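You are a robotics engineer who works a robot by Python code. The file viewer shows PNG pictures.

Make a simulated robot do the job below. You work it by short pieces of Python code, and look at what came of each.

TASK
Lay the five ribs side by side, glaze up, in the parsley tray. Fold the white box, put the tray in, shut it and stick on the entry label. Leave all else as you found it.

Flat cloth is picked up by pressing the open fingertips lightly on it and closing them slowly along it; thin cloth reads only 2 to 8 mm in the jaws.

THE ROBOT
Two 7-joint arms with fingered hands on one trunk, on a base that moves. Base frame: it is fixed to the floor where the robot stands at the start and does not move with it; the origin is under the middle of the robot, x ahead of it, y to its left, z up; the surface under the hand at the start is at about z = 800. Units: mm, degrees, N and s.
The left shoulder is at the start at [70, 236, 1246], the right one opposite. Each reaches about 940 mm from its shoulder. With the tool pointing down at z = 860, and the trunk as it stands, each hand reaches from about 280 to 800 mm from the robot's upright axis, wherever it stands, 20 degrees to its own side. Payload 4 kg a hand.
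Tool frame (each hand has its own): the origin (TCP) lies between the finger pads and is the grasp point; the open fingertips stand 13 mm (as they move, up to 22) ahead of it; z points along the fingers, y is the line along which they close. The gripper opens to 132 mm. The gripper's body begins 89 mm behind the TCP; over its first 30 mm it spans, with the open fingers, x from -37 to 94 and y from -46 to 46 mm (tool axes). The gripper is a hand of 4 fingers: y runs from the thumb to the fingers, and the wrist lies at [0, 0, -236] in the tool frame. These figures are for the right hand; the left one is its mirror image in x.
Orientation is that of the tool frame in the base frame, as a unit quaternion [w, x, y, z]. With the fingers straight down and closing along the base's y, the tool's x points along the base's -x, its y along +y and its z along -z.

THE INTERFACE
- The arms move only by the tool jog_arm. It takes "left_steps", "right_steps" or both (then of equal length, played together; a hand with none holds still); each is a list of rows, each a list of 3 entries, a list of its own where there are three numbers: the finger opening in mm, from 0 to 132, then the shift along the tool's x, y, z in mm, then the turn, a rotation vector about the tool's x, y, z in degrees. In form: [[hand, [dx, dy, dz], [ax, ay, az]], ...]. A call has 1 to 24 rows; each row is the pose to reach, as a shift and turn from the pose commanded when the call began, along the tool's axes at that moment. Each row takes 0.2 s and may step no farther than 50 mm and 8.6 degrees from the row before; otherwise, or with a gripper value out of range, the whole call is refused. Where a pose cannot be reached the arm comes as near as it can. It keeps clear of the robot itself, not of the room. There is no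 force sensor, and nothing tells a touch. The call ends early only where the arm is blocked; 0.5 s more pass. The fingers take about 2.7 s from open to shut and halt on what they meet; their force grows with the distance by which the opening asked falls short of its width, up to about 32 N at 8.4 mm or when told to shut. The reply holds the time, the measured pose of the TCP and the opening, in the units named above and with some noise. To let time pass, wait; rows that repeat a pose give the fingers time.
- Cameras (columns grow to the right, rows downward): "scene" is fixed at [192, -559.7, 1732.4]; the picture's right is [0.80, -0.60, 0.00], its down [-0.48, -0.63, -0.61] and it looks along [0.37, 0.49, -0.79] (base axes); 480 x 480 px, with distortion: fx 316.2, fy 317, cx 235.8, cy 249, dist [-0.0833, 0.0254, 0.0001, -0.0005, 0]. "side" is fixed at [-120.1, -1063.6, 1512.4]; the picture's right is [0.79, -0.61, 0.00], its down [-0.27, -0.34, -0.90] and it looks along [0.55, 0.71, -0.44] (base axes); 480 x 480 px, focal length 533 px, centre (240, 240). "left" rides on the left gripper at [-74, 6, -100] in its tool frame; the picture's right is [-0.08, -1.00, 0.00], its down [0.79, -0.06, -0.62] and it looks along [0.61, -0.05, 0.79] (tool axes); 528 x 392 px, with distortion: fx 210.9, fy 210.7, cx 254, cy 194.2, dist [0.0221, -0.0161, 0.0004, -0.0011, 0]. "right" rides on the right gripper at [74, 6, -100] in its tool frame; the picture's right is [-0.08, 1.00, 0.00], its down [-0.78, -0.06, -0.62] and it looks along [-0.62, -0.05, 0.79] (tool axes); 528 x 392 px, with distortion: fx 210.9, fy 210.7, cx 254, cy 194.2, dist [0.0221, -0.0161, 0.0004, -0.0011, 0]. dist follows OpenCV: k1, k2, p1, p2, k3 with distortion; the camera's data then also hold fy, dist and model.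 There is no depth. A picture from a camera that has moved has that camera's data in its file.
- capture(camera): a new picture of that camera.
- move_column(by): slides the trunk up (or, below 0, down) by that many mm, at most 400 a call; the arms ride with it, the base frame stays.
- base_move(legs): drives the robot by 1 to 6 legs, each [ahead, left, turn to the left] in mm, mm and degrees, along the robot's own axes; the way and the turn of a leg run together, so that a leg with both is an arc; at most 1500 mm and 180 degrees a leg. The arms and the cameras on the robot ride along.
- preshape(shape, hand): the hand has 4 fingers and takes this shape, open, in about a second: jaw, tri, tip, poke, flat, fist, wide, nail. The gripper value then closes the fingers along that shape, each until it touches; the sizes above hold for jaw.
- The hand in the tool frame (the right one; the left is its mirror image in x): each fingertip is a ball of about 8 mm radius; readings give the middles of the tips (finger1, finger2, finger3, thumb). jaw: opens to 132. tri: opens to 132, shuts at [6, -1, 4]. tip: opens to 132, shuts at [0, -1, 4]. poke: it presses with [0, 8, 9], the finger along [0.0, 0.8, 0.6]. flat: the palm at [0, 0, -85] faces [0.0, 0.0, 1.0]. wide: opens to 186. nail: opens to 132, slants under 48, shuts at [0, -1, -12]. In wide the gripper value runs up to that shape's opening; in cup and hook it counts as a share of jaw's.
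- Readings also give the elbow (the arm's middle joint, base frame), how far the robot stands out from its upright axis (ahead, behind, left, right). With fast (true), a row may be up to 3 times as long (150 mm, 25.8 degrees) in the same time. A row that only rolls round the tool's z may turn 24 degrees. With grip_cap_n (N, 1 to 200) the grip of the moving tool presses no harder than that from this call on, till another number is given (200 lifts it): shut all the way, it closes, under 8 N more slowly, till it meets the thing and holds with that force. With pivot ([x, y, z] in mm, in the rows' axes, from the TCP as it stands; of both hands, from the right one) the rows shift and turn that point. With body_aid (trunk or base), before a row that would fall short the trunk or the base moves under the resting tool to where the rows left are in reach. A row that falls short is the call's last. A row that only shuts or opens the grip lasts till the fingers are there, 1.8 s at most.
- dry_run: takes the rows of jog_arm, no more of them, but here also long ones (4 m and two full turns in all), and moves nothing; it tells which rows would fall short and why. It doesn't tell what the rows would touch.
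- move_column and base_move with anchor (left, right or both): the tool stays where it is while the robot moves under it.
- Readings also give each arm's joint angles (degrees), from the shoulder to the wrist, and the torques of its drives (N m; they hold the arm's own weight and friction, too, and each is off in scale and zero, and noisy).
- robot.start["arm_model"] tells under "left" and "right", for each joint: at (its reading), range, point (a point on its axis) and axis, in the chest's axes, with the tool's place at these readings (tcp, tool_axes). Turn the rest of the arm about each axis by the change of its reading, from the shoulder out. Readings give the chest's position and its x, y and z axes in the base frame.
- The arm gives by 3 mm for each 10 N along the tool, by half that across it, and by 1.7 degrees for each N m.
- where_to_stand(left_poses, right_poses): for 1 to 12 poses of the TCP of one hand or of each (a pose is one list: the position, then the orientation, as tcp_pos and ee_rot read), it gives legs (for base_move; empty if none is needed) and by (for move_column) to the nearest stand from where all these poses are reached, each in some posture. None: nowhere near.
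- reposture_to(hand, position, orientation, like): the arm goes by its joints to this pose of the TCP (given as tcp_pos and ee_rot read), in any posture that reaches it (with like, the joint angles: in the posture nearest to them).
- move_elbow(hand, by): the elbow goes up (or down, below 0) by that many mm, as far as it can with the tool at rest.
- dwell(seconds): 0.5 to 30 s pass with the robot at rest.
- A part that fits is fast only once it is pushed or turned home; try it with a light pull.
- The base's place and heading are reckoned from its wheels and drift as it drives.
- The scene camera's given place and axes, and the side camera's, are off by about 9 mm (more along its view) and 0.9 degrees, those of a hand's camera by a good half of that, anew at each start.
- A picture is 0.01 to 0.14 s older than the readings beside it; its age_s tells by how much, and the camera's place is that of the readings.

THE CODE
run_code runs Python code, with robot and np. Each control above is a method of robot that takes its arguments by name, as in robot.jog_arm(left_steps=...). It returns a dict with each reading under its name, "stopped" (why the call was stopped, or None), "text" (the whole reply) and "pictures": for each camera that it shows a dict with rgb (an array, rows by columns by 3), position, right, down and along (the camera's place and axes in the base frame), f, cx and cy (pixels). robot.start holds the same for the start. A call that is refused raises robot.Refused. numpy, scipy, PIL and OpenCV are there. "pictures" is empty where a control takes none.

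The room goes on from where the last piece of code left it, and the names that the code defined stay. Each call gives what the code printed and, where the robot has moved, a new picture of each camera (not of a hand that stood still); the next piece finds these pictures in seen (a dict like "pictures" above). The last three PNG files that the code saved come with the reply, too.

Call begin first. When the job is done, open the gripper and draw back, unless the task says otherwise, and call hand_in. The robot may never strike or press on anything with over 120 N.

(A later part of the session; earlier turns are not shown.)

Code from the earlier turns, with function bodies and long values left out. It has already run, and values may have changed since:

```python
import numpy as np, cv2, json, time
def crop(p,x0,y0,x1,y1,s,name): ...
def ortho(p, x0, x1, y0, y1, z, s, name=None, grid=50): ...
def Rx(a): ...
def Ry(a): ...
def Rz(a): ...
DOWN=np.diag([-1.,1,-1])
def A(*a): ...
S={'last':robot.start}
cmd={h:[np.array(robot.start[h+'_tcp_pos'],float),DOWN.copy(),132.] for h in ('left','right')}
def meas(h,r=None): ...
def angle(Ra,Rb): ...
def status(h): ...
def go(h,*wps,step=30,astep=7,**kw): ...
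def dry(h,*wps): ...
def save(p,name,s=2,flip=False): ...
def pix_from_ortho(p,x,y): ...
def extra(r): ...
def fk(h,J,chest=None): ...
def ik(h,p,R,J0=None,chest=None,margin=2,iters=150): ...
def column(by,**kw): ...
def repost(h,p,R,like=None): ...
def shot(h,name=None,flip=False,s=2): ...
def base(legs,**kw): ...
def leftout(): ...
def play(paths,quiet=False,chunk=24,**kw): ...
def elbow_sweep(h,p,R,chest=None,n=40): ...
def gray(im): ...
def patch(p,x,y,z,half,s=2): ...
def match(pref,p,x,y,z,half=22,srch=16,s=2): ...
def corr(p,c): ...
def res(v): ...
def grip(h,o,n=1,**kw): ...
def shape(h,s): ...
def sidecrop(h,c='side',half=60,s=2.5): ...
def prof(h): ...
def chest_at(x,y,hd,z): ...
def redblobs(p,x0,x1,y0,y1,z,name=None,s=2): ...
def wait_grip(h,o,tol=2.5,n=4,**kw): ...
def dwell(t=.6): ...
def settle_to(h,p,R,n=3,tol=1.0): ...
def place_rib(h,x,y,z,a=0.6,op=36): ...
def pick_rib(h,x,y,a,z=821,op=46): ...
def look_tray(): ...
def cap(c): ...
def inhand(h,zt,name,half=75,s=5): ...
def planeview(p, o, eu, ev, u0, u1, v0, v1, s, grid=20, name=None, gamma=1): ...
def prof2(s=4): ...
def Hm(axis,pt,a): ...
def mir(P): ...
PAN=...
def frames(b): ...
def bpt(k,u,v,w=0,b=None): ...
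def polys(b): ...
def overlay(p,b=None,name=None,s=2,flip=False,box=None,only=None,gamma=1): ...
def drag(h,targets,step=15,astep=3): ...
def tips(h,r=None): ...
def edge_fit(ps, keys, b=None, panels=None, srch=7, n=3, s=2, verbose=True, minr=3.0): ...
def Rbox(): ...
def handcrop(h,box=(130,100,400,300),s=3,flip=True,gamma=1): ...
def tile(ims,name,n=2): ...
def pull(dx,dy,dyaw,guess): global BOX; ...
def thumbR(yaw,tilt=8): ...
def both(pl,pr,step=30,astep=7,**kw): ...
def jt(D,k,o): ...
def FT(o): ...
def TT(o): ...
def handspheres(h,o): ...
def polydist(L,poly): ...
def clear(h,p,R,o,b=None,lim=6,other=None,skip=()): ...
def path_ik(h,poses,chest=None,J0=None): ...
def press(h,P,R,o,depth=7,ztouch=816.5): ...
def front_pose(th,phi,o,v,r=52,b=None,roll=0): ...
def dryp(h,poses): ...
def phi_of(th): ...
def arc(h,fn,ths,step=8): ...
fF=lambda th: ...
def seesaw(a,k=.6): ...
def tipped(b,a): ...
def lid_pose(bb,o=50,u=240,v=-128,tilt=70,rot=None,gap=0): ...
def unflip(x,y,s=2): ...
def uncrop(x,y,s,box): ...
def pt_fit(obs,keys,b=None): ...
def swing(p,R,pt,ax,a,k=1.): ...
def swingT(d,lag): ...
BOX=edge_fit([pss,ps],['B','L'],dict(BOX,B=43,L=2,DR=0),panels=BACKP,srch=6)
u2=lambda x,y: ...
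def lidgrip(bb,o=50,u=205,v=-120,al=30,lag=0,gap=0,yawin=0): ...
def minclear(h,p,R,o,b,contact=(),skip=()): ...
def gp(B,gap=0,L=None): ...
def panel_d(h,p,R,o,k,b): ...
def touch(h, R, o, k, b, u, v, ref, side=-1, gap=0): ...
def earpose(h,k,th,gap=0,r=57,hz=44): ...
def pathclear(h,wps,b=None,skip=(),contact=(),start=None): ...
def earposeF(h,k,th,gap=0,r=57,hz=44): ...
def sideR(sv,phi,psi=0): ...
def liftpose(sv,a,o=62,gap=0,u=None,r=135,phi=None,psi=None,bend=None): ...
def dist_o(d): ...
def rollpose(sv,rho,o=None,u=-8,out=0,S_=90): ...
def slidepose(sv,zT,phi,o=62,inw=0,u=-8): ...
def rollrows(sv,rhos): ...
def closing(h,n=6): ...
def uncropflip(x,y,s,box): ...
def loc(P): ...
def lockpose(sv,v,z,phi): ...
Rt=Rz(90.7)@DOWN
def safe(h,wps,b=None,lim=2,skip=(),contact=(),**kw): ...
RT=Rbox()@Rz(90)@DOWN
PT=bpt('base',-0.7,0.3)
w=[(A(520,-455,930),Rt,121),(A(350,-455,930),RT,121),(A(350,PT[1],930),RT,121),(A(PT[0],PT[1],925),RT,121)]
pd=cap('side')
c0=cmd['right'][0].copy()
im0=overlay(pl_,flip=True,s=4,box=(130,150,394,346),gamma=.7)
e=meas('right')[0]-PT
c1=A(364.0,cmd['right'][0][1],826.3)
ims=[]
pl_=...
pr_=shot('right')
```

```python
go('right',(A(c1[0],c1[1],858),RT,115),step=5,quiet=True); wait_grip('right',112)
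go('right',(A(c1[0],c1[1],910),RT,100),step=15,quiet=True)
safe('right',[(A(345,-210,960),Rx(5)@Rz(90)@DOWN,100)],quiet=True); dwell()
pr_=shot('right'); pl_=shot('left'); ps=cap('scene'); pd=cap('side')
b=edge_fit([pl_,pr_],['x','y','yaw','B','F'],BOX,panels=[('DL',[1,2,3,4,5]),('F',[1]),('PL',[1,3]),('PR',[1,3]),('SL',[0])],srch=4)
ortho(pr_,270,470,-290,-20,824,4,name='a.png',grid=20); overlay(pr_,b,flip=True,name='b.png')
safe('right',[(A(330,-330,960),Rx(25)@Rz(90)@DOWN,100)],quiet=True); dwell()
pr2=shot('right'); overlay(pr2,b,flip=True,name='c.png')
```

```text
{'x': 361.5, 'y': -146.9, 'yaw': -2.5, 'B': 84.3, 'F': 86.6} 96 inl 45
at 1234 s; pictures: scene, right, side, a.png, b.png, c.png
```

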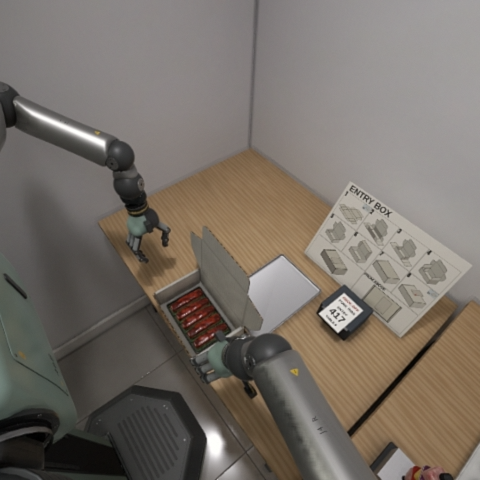

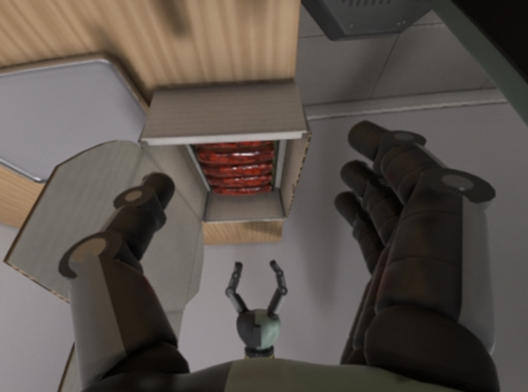

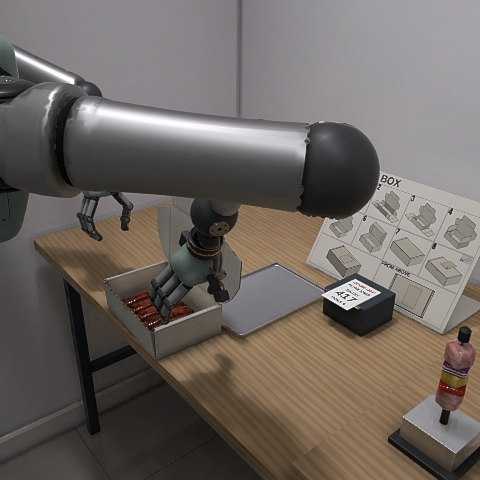

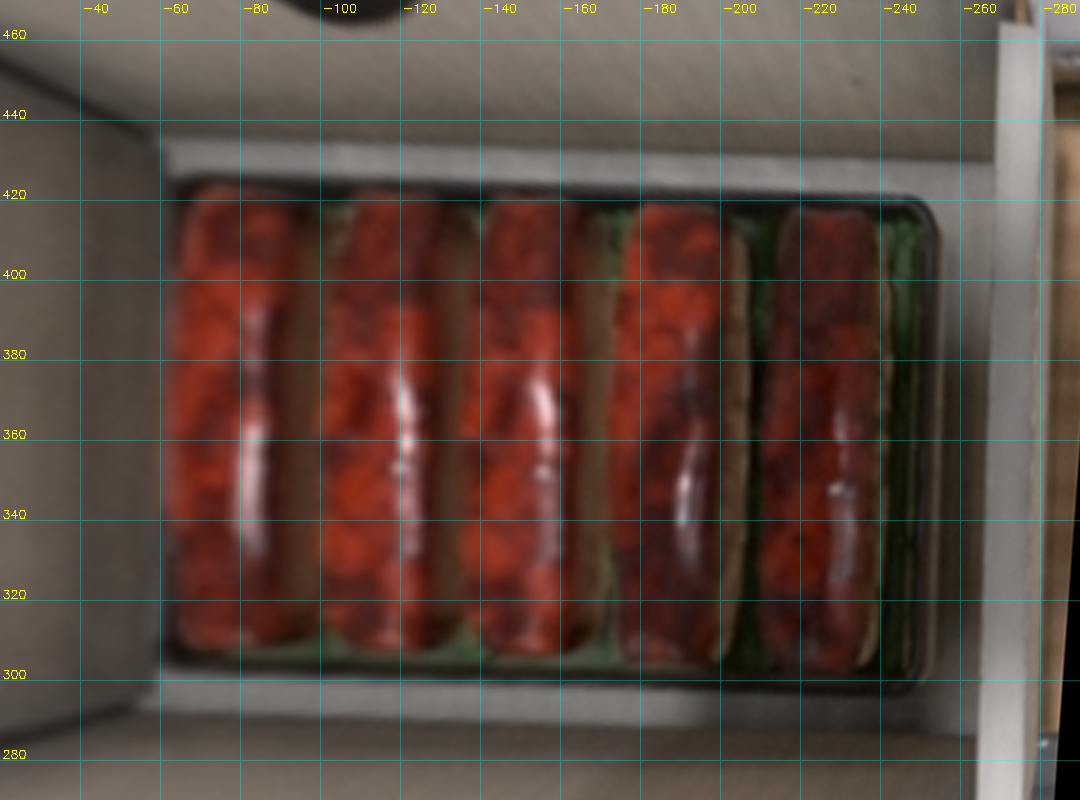

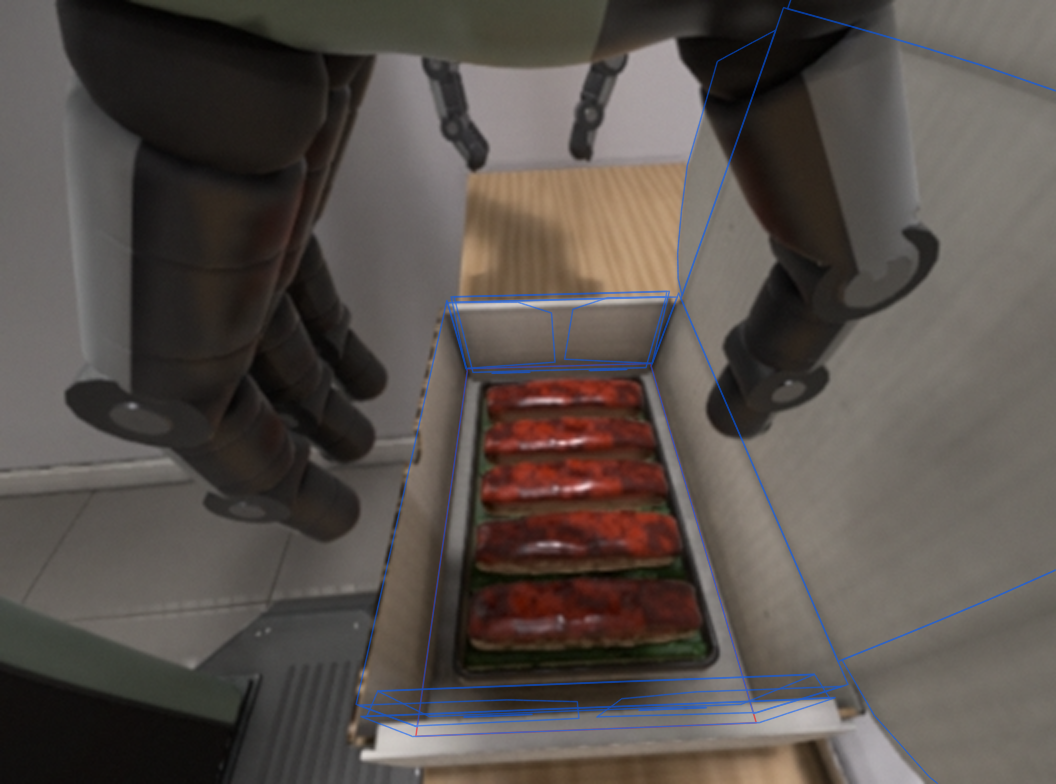

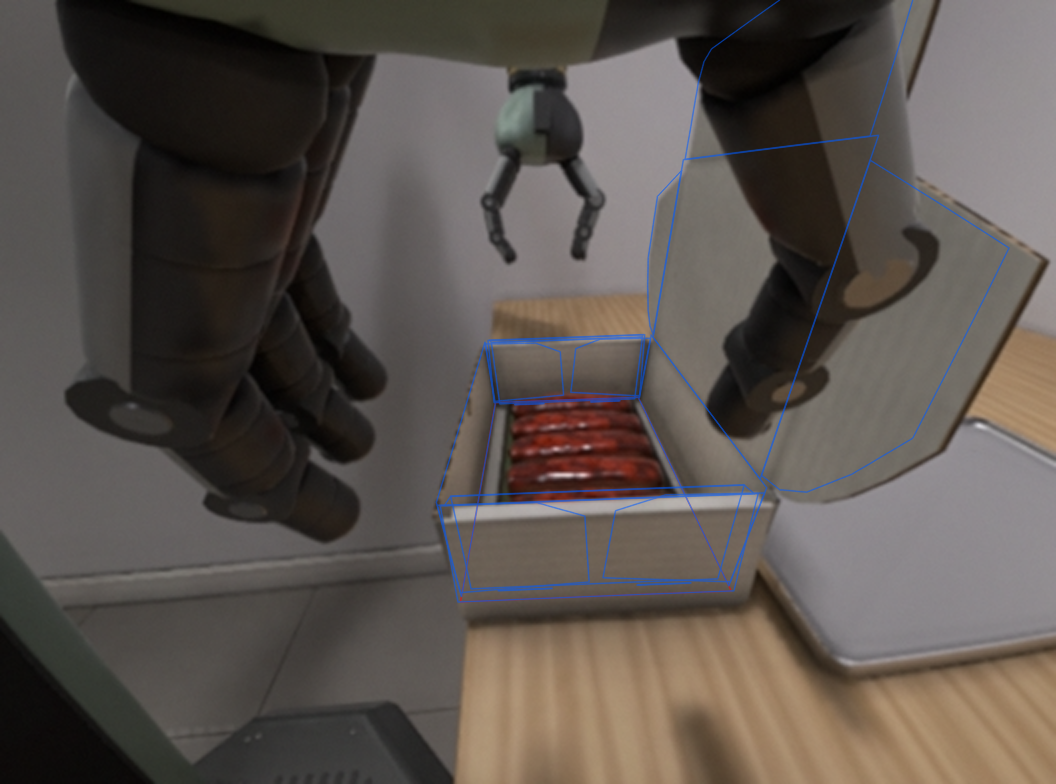

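```python
b=dict(BOX,x=363.5,y=-155.8,yaw=-2,B=84.3,F=85.5)
obs=[(pr2,'DR',280,-178,unflip(1047,261)),(pr2,'DR',221,-178,unflip(944,452))]
ps=cap('scene'); pd=cap('side')
b=edge_fit([pr_,pr2,pl_],['x','y','yaw','B','F'],b,panels=[('DL',[1,2,3,4,5]),('DR',[1,2,3,4,5]),('F',[1]),('PL',[1,3]),('PR',[1,3]),('base',[1,3])],srch=3)
tile([overlay(pr_,b,flip=True),overlay(pr2,b,flip=True)],'a.png',1)
safe('left',[(A(400,60,1020),Rx(-45)@Rz(90)@DOWN,100)],quiet=True); dwell()
pl_=shot('left'); overlay(pl_,b,flip=True,name='b.png')
```

```text
{'x': 361.7, 'y': -155.3, 'yaw': -1.5, 'B': 83.6, 'F': 86.1} 256 inl 110
at 1238 s; pictures: scene, left, side, a.png, b.png
```

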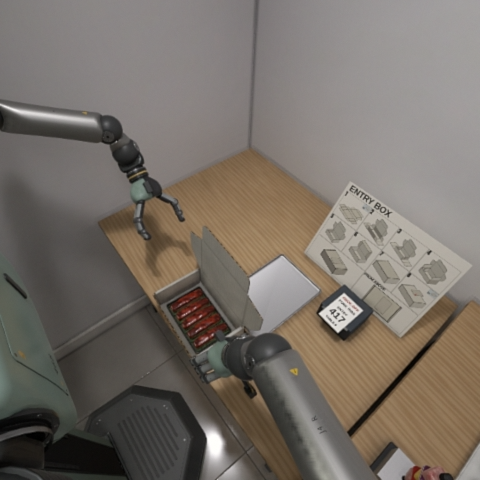

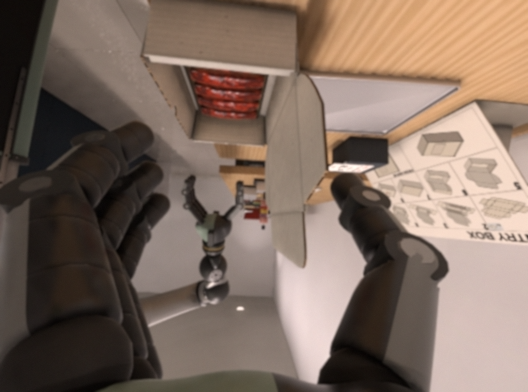

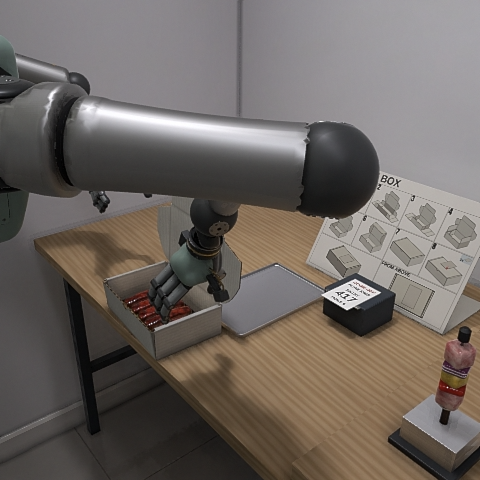

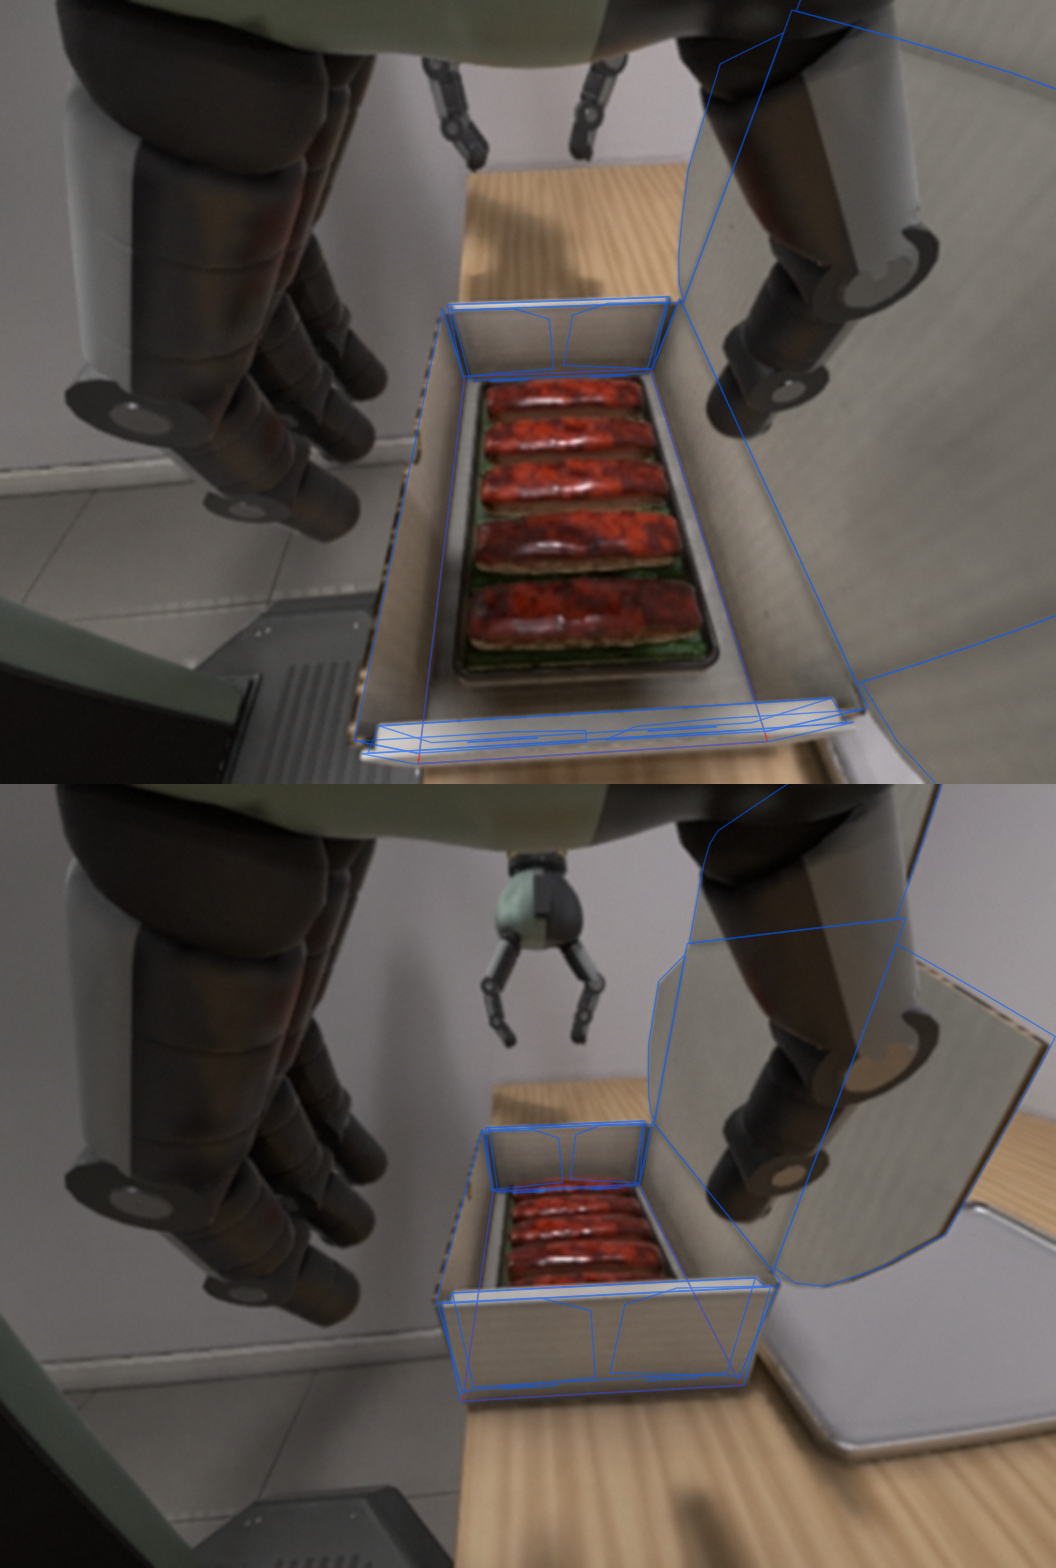

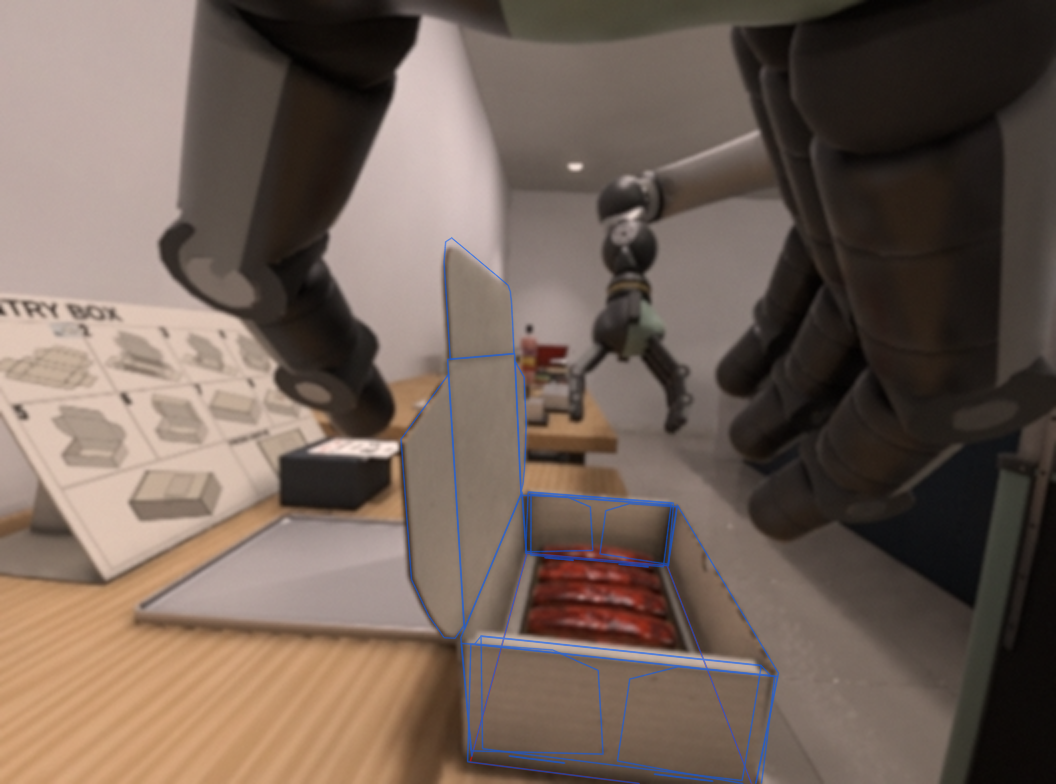

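```python
BOX.update(b); BOX.update(x=362.2)
PAN['T']=('L',(0,-1,0),(310,0,0),[(310,-109),(359,-109),(370.5,-104),(375.5,-92),(375.5,92),(370.5,104),(359,109),(310,109)])
def toppinch(v,u=302,up=0,b=None):
    b=b or BOX; ang=b['B']+b['L']; R=Rbox()@Ry(90-ang)@Rz(90)@DOWN
    return bpt('L',u+5+up,v,-1,b),R
def flappose(h,k,th,gap=0,r=48,u=246,o=132):
    sv=1 if k=='DL' else -1; bb=dict(BOX); bb[k]=th
    yaw=np.interp(th,[0,135],[165,78]); lean=np.interp(th,[0,60,135],[22,12,0]); tilt=np.interp(th,[0,90],[12,22])
    R=Rbox()@Ry(lean)@Rx(-sv*tilt)@Rz(yaw if sv<0 else 180-yaw)@DOWN
    if sv>0: R=Rbox()@Ry(lean)@Rx(-sv*tilt)@Rz(180-yaw)@DOWN
    p,n,L=touch(h,R,o,k,bb,u,sv*(113.5+r),TT(o),gap=gap); return p,R,n,L,bb
pl0,Rl0=toppinch(0); print(pl0,clear('left',pl0,Rl0,10,lim=12),path_ik('left',[toppinch(170),toppinch(0)])[:2])
for th in (0,20,45,70,90,110,135):
    p,R,n,L,bb=flappose('right','DR',th); J,e,pts=ik('right',p,R)
    print(th,p.round(),n,L.round(),minclear('right',p,R,132,bb,skip=('DR',)),clear('right',p,R,132,bb,lim=15,other=(pl0,Rl0,0)).get('hand'),round(e,2),J.round(),pts[3].round(), np.linalg.norm((p-236*R[:,2])-(pl0-236*Rl0[:,2])).round())
```

```text
[ 463.88951957 -157.95171616 1028.40549932] {'L': ('thtip', 4.7), 'T': ('thtip', 6.4)} (np.float64(0.001), 188)
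0 [ 440. -391.  964.] thtip [ 246. -161.  -11.] (39.3, 'L', 'thtip') None 0.0 [  98.   25. -126.   82.  -58.   37. -103.] [ 335. -603. 1393.] 299.0
20 [ 408. -385.  968.] thtip [ 246. -161.  -11.] (39.6, 'L', 'thtip') None 0.0 [  97.   33. -121.   95.  -58.   27.  -86.] [ 316. -646. 1388.] 297.0
45 [ 372. -364.  971.] thtip [ 246. -161.  -11.] (40.0, 'L', 'thtip') None 0.0 [  95.   39. -116.  107.  -56.   17.  -64.] [ 298. -676. 1378.] 291.0
70 [ 346. -332.  974.] thtip [ 246. -161.  -11.] (40.3, 'L', 'thtip') None 0.0 [  93.   41. -113.  116.  -54.    8.  -43.] [ 293. -684. 1366.] 282.0
90 [ 334. -301.  976.] thtip [ 246. -162.  -11.] (40.5, 'L', 'thtip') None 0.0 [  90.   39. -110.  120.  -52.    1.  -27.] [ 297. -677. 1356.] 272.0
110 [ 331. -268.  979.] thtip [ 246. -162.  -11.] (40.1, 'L', 'thtip') None 0.0 [  89.   35. -108.  121.  -52.   -4.  -10.] [ 312. -654. 1351.] 252.0
135 [ 341. -229.  981.] thtip [ 246. -162.  -11.] (32.8, 'L', 'thtip') None 0.0 [  88.   28. -106.  119.  -53.   -9.    9.] [ 329. -619. 1345.] 225.0
at 1238 s; pictures: none, as the robot has not moved
```

```python
w=[(*toppinch(200,up=12),50),(*toppinch(130,up=8),50),(*toppinch(0,up=6),50),(*toppinch(0),50)]
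print(pathclear('left',w)); dryp('left',[x[:2] for x in w])
safe('left',w,step=25); settle_to('left',*toppinch(0)); 
im0=handcrop('left',box=(0,0,528,392),s=2)
r=grip('left',0,5,grip_cap_n=20); closing('left',2)
p0,R0=flappose('right','DR',0,gap=10)[:2]
w=[(A(350,-420,965),Rx(15)@Rz(120)@DOWN,132),(p0+A(0,-45,0),R0,132),(p0,R0,132)]
dryp('right',[x[:2] for x in w]+[flappose('right','DR',t)[:2] for t in range(0,136,15)])
safe('right',w,step=25); dwell()
pl_=shot('left'); pr_=shot('right'); tile([overlay(pl_,flip=True),overlay(pr_,flip=True)],'a.png',1)
```

```text
((8.5, 'T', 'palm'), 34, 35, 'ik', np.float64(0.0), 'elbow y', 316)
every row is in reach
left t 1243.3 pos [ 466.3 -158.3 1029.7] err [ 2.4 -0.3  1.3] rot err [-0.3  0.4 -0. ] open 50.7 J [103.4, 18.8, -113.4, 91.9, -71.9, 16.8, -19.4] elbow [338.9, 73.8, 1428.3]
[0.2, 0.2] [[-22.4, 5.5, 5.3], [-0.3, 6.1, 5.7], [22.2, 5.5, 4.8], [-0.8, -9.0, 3.7]] [464.2, -158.8, 1028.2]
every row is in reach
right t 1253.8 pos [ 449.4 -391.2  962.7] err [-0.6  0.1 -0.1] rot err [-0.1  0.1 -0. ] open 132.2 J [95.9, 24.9, -122.1, 79.4, -63.4, 35.2, -106.1] elbow [335.0, -603.1, 1382.4]
at 1254 s; pictures: scene, right, left, side, a.png
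```

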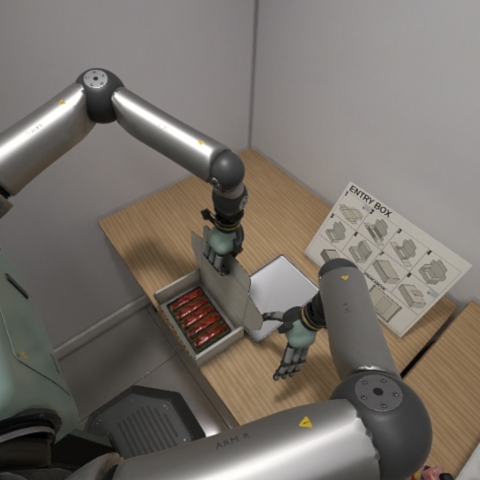

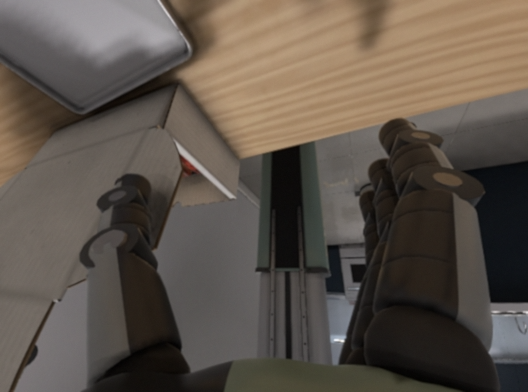

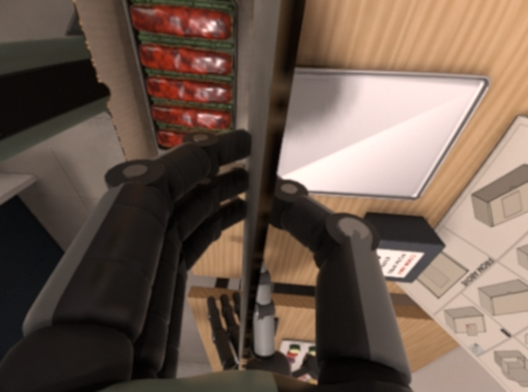

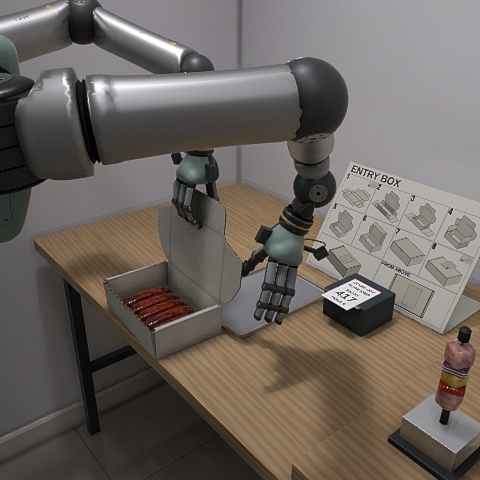

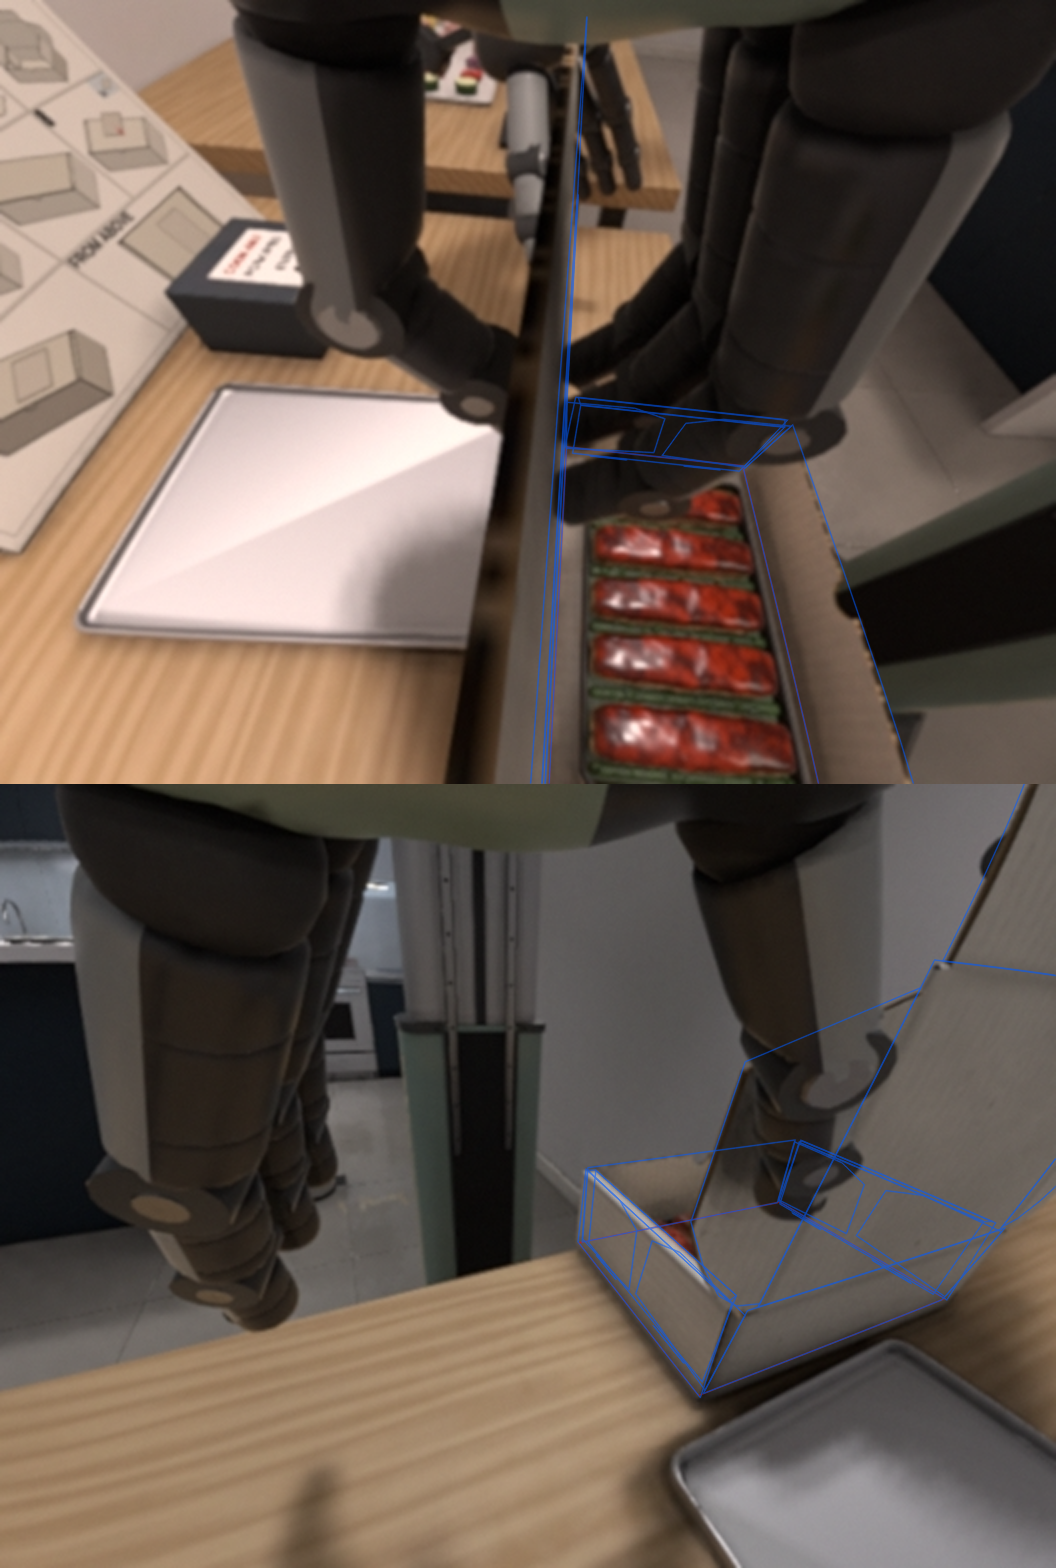

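```python
go('right',*[flappose('right','DR',t)[:2] for t in list(range(0,61,10))],step=12); dwell()
pr_=shot('right'); im0=overlay(pr_,dict(BOX,DR=60),flip=True)
go('right',*[flappose('right','DR',t)[:2] for t in list(range(70,131,10))],step=12); dwell()
pr_=shot('right'); im1=overlay(pr_,dict(BOX,DR=130),flip=True)
go('right',*[flappose('right','DR',t,gap=g)[:2] for t,g in ((115,0),(100,0),(90,3),(85,20))],step=12,quiet=True); dwell()
pr_=shot('right'); pl_=shot('left'); ps=cap('scene'); pd=cap('side')
b=edge_fit([pr_,pd,ps],['DR'],dict(BOX,DR=92),panels=[('DR',[1,2,3,4,5])],srch=6)
tile([im0,im1],'a.png',1); overlay(pr_,b,flip=True,name='b.png'); overlay(pd,b,name='c.png',s=5,box=(70,170,270,390))
```

```text
right t 1257.5 pos [ 355.3 -346.4  972.6] err [ 0.2 -0.8 -0.5] rot err [-0.5  0.1 -0.3] open 131.6 J [90.0, 40.9, -109.3, 112.8, -58.0, 9.0, -51.4] elbow [289.8, -685.9, 1356.2]
right t 1261.4 pos [ 335.7 -236.9  979.5] err [-2.  -0.5 -1. ] rot err [-0.2 -0.1 -0.8] open 131.9 J [83.5, 29.9, -102.1, 119.6, -57.1, -11.5, 5.7] elbow [322.5, -630.1, 1329.8]
{'DR': 95.4} 21 inl 8
at 1266 s; pictures: scene, right, side, a.png, b.png, c.png
```

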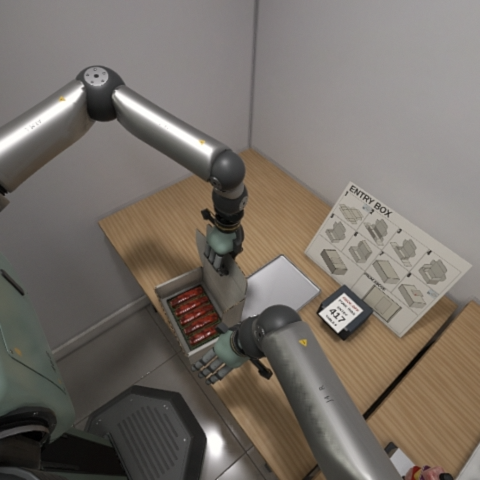

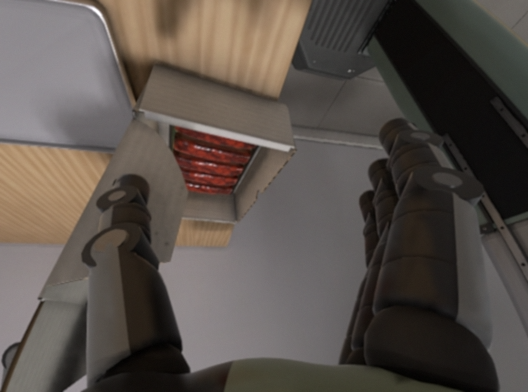

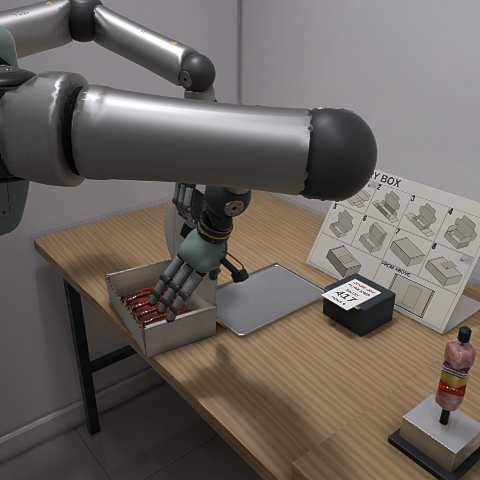

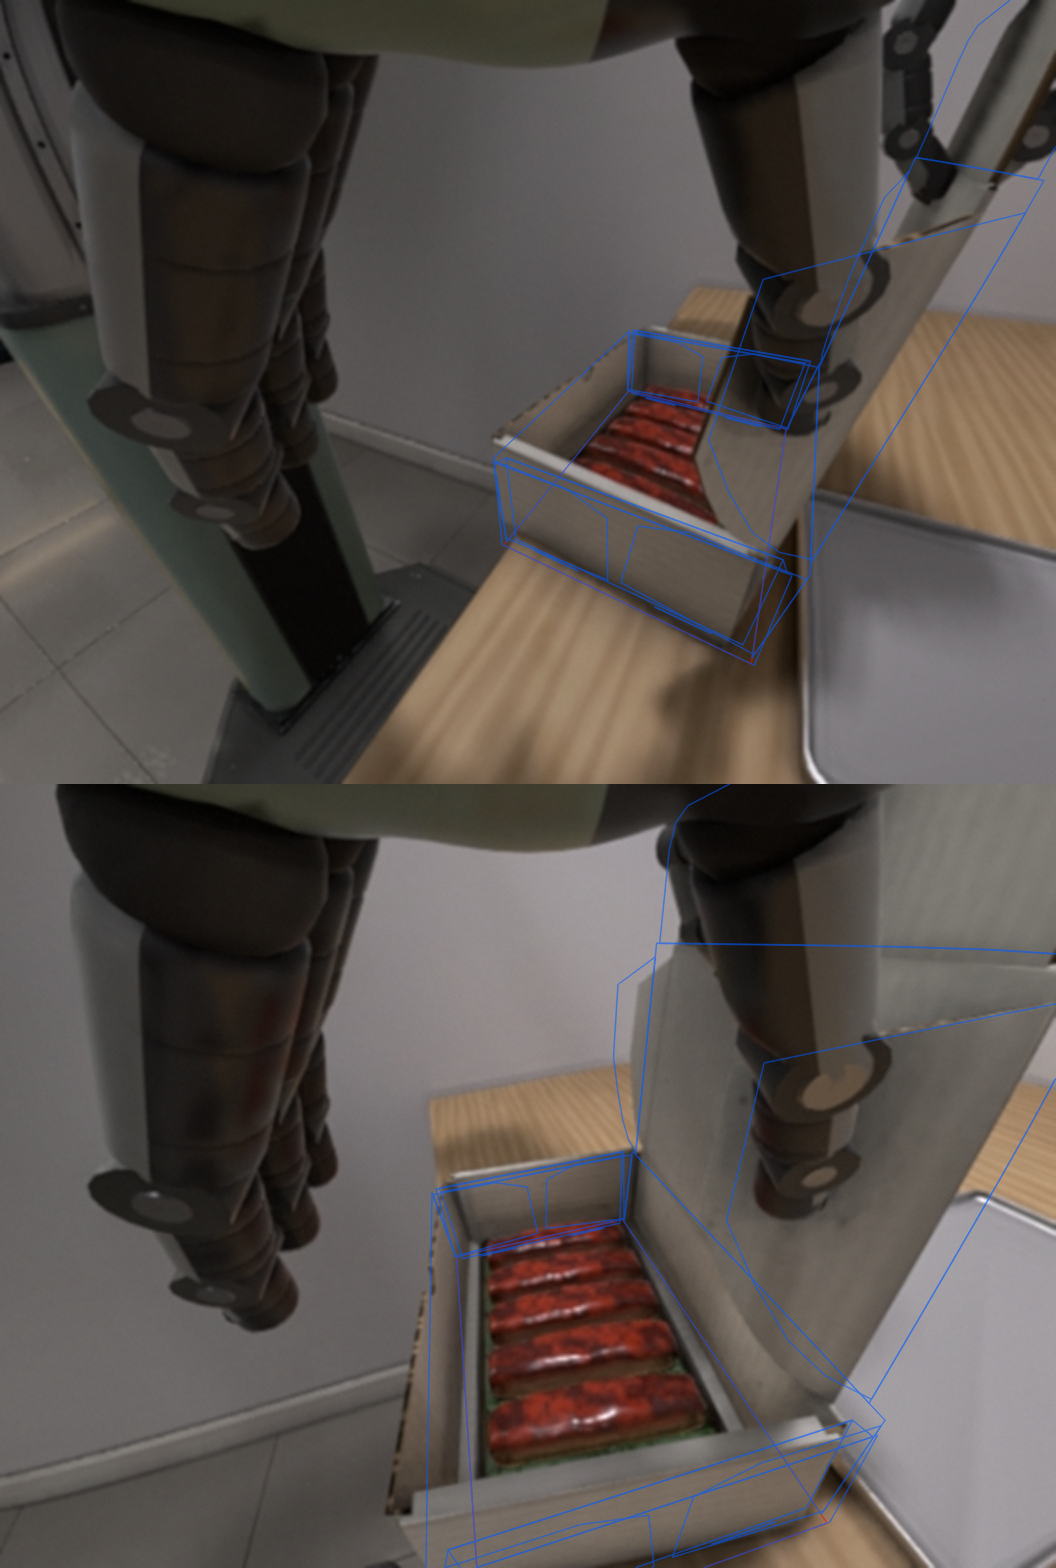

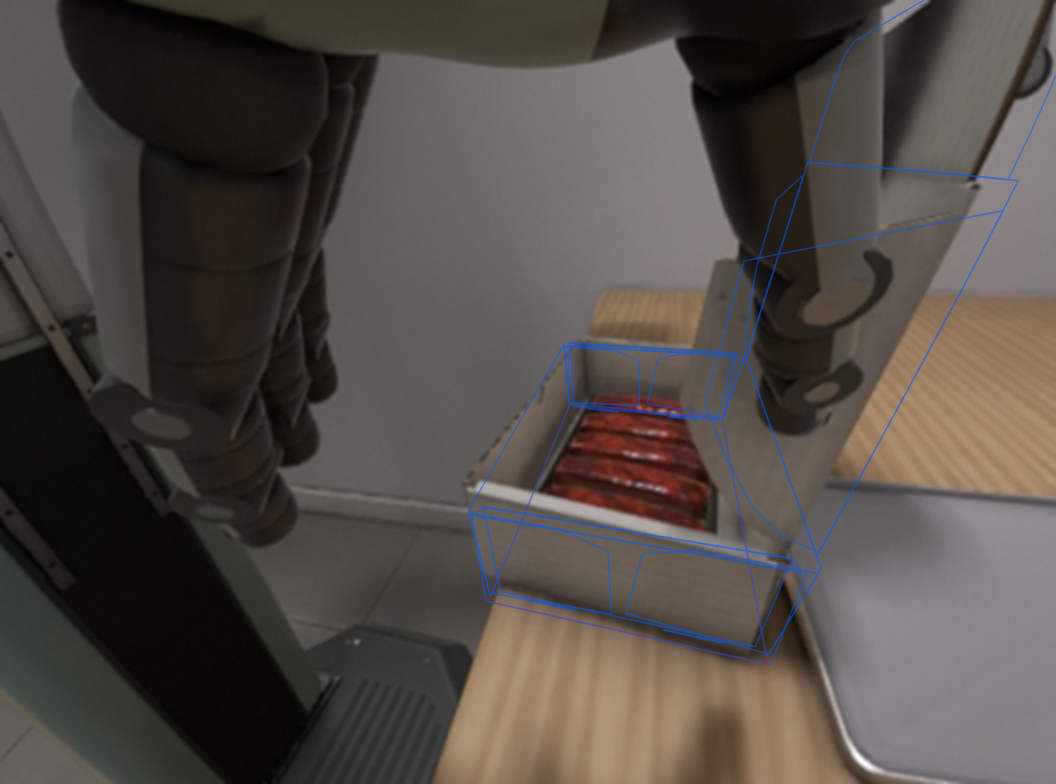

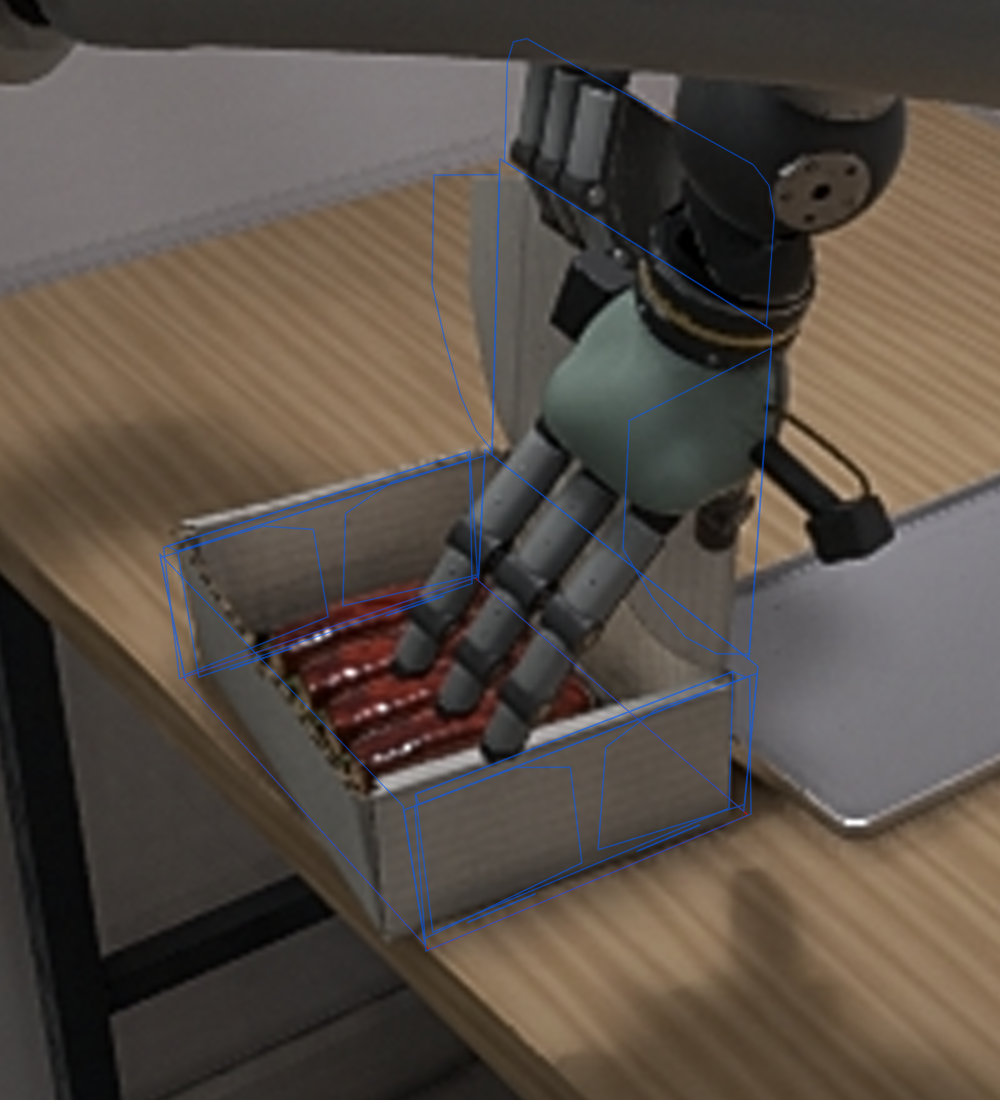

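```python
go('right',(A(300,-350,975),Rz(-8)@Rx(22)@Rz(90)@DOWN,132),quiet=True); dwell()
pr_=shot('right'); pl_=shot('left'); ps=cap('scene'); pd=cap('side')
sb=(70,170,270,390)
b=dict(BOX,DR=85,yaw=-7.5,x=360,y=-148)
FITP=[('DL',[1,2,3,4,5]),('DR',[1,2,3,4,5]),('F',[1]),('PL',[1,3]),('PR',[1,3]),('SR',[0,1,3]),('F',[0]),('T',[0,3,6])]
b=edge_fit([pr_,pd,ps],['x','y','yaw','DR','L'],b,panels=FITP,srch=6,n=4)
overlay(pr_,b,flip=True,name='b.png'); overlay(pd,b,name='c.png',s=5,box=sb); overlay(ps,b,name='a.png',s=5,box=(120,200,320,400))
```

```text
{'x': 362.4, 'y': -150.7, 'yaw': -6.9, 'DR': 93.9, 'L': 0.7} 288 inl 136
at 1268 s; pictures: scene, right, side, b.png, c.png, a.png
```

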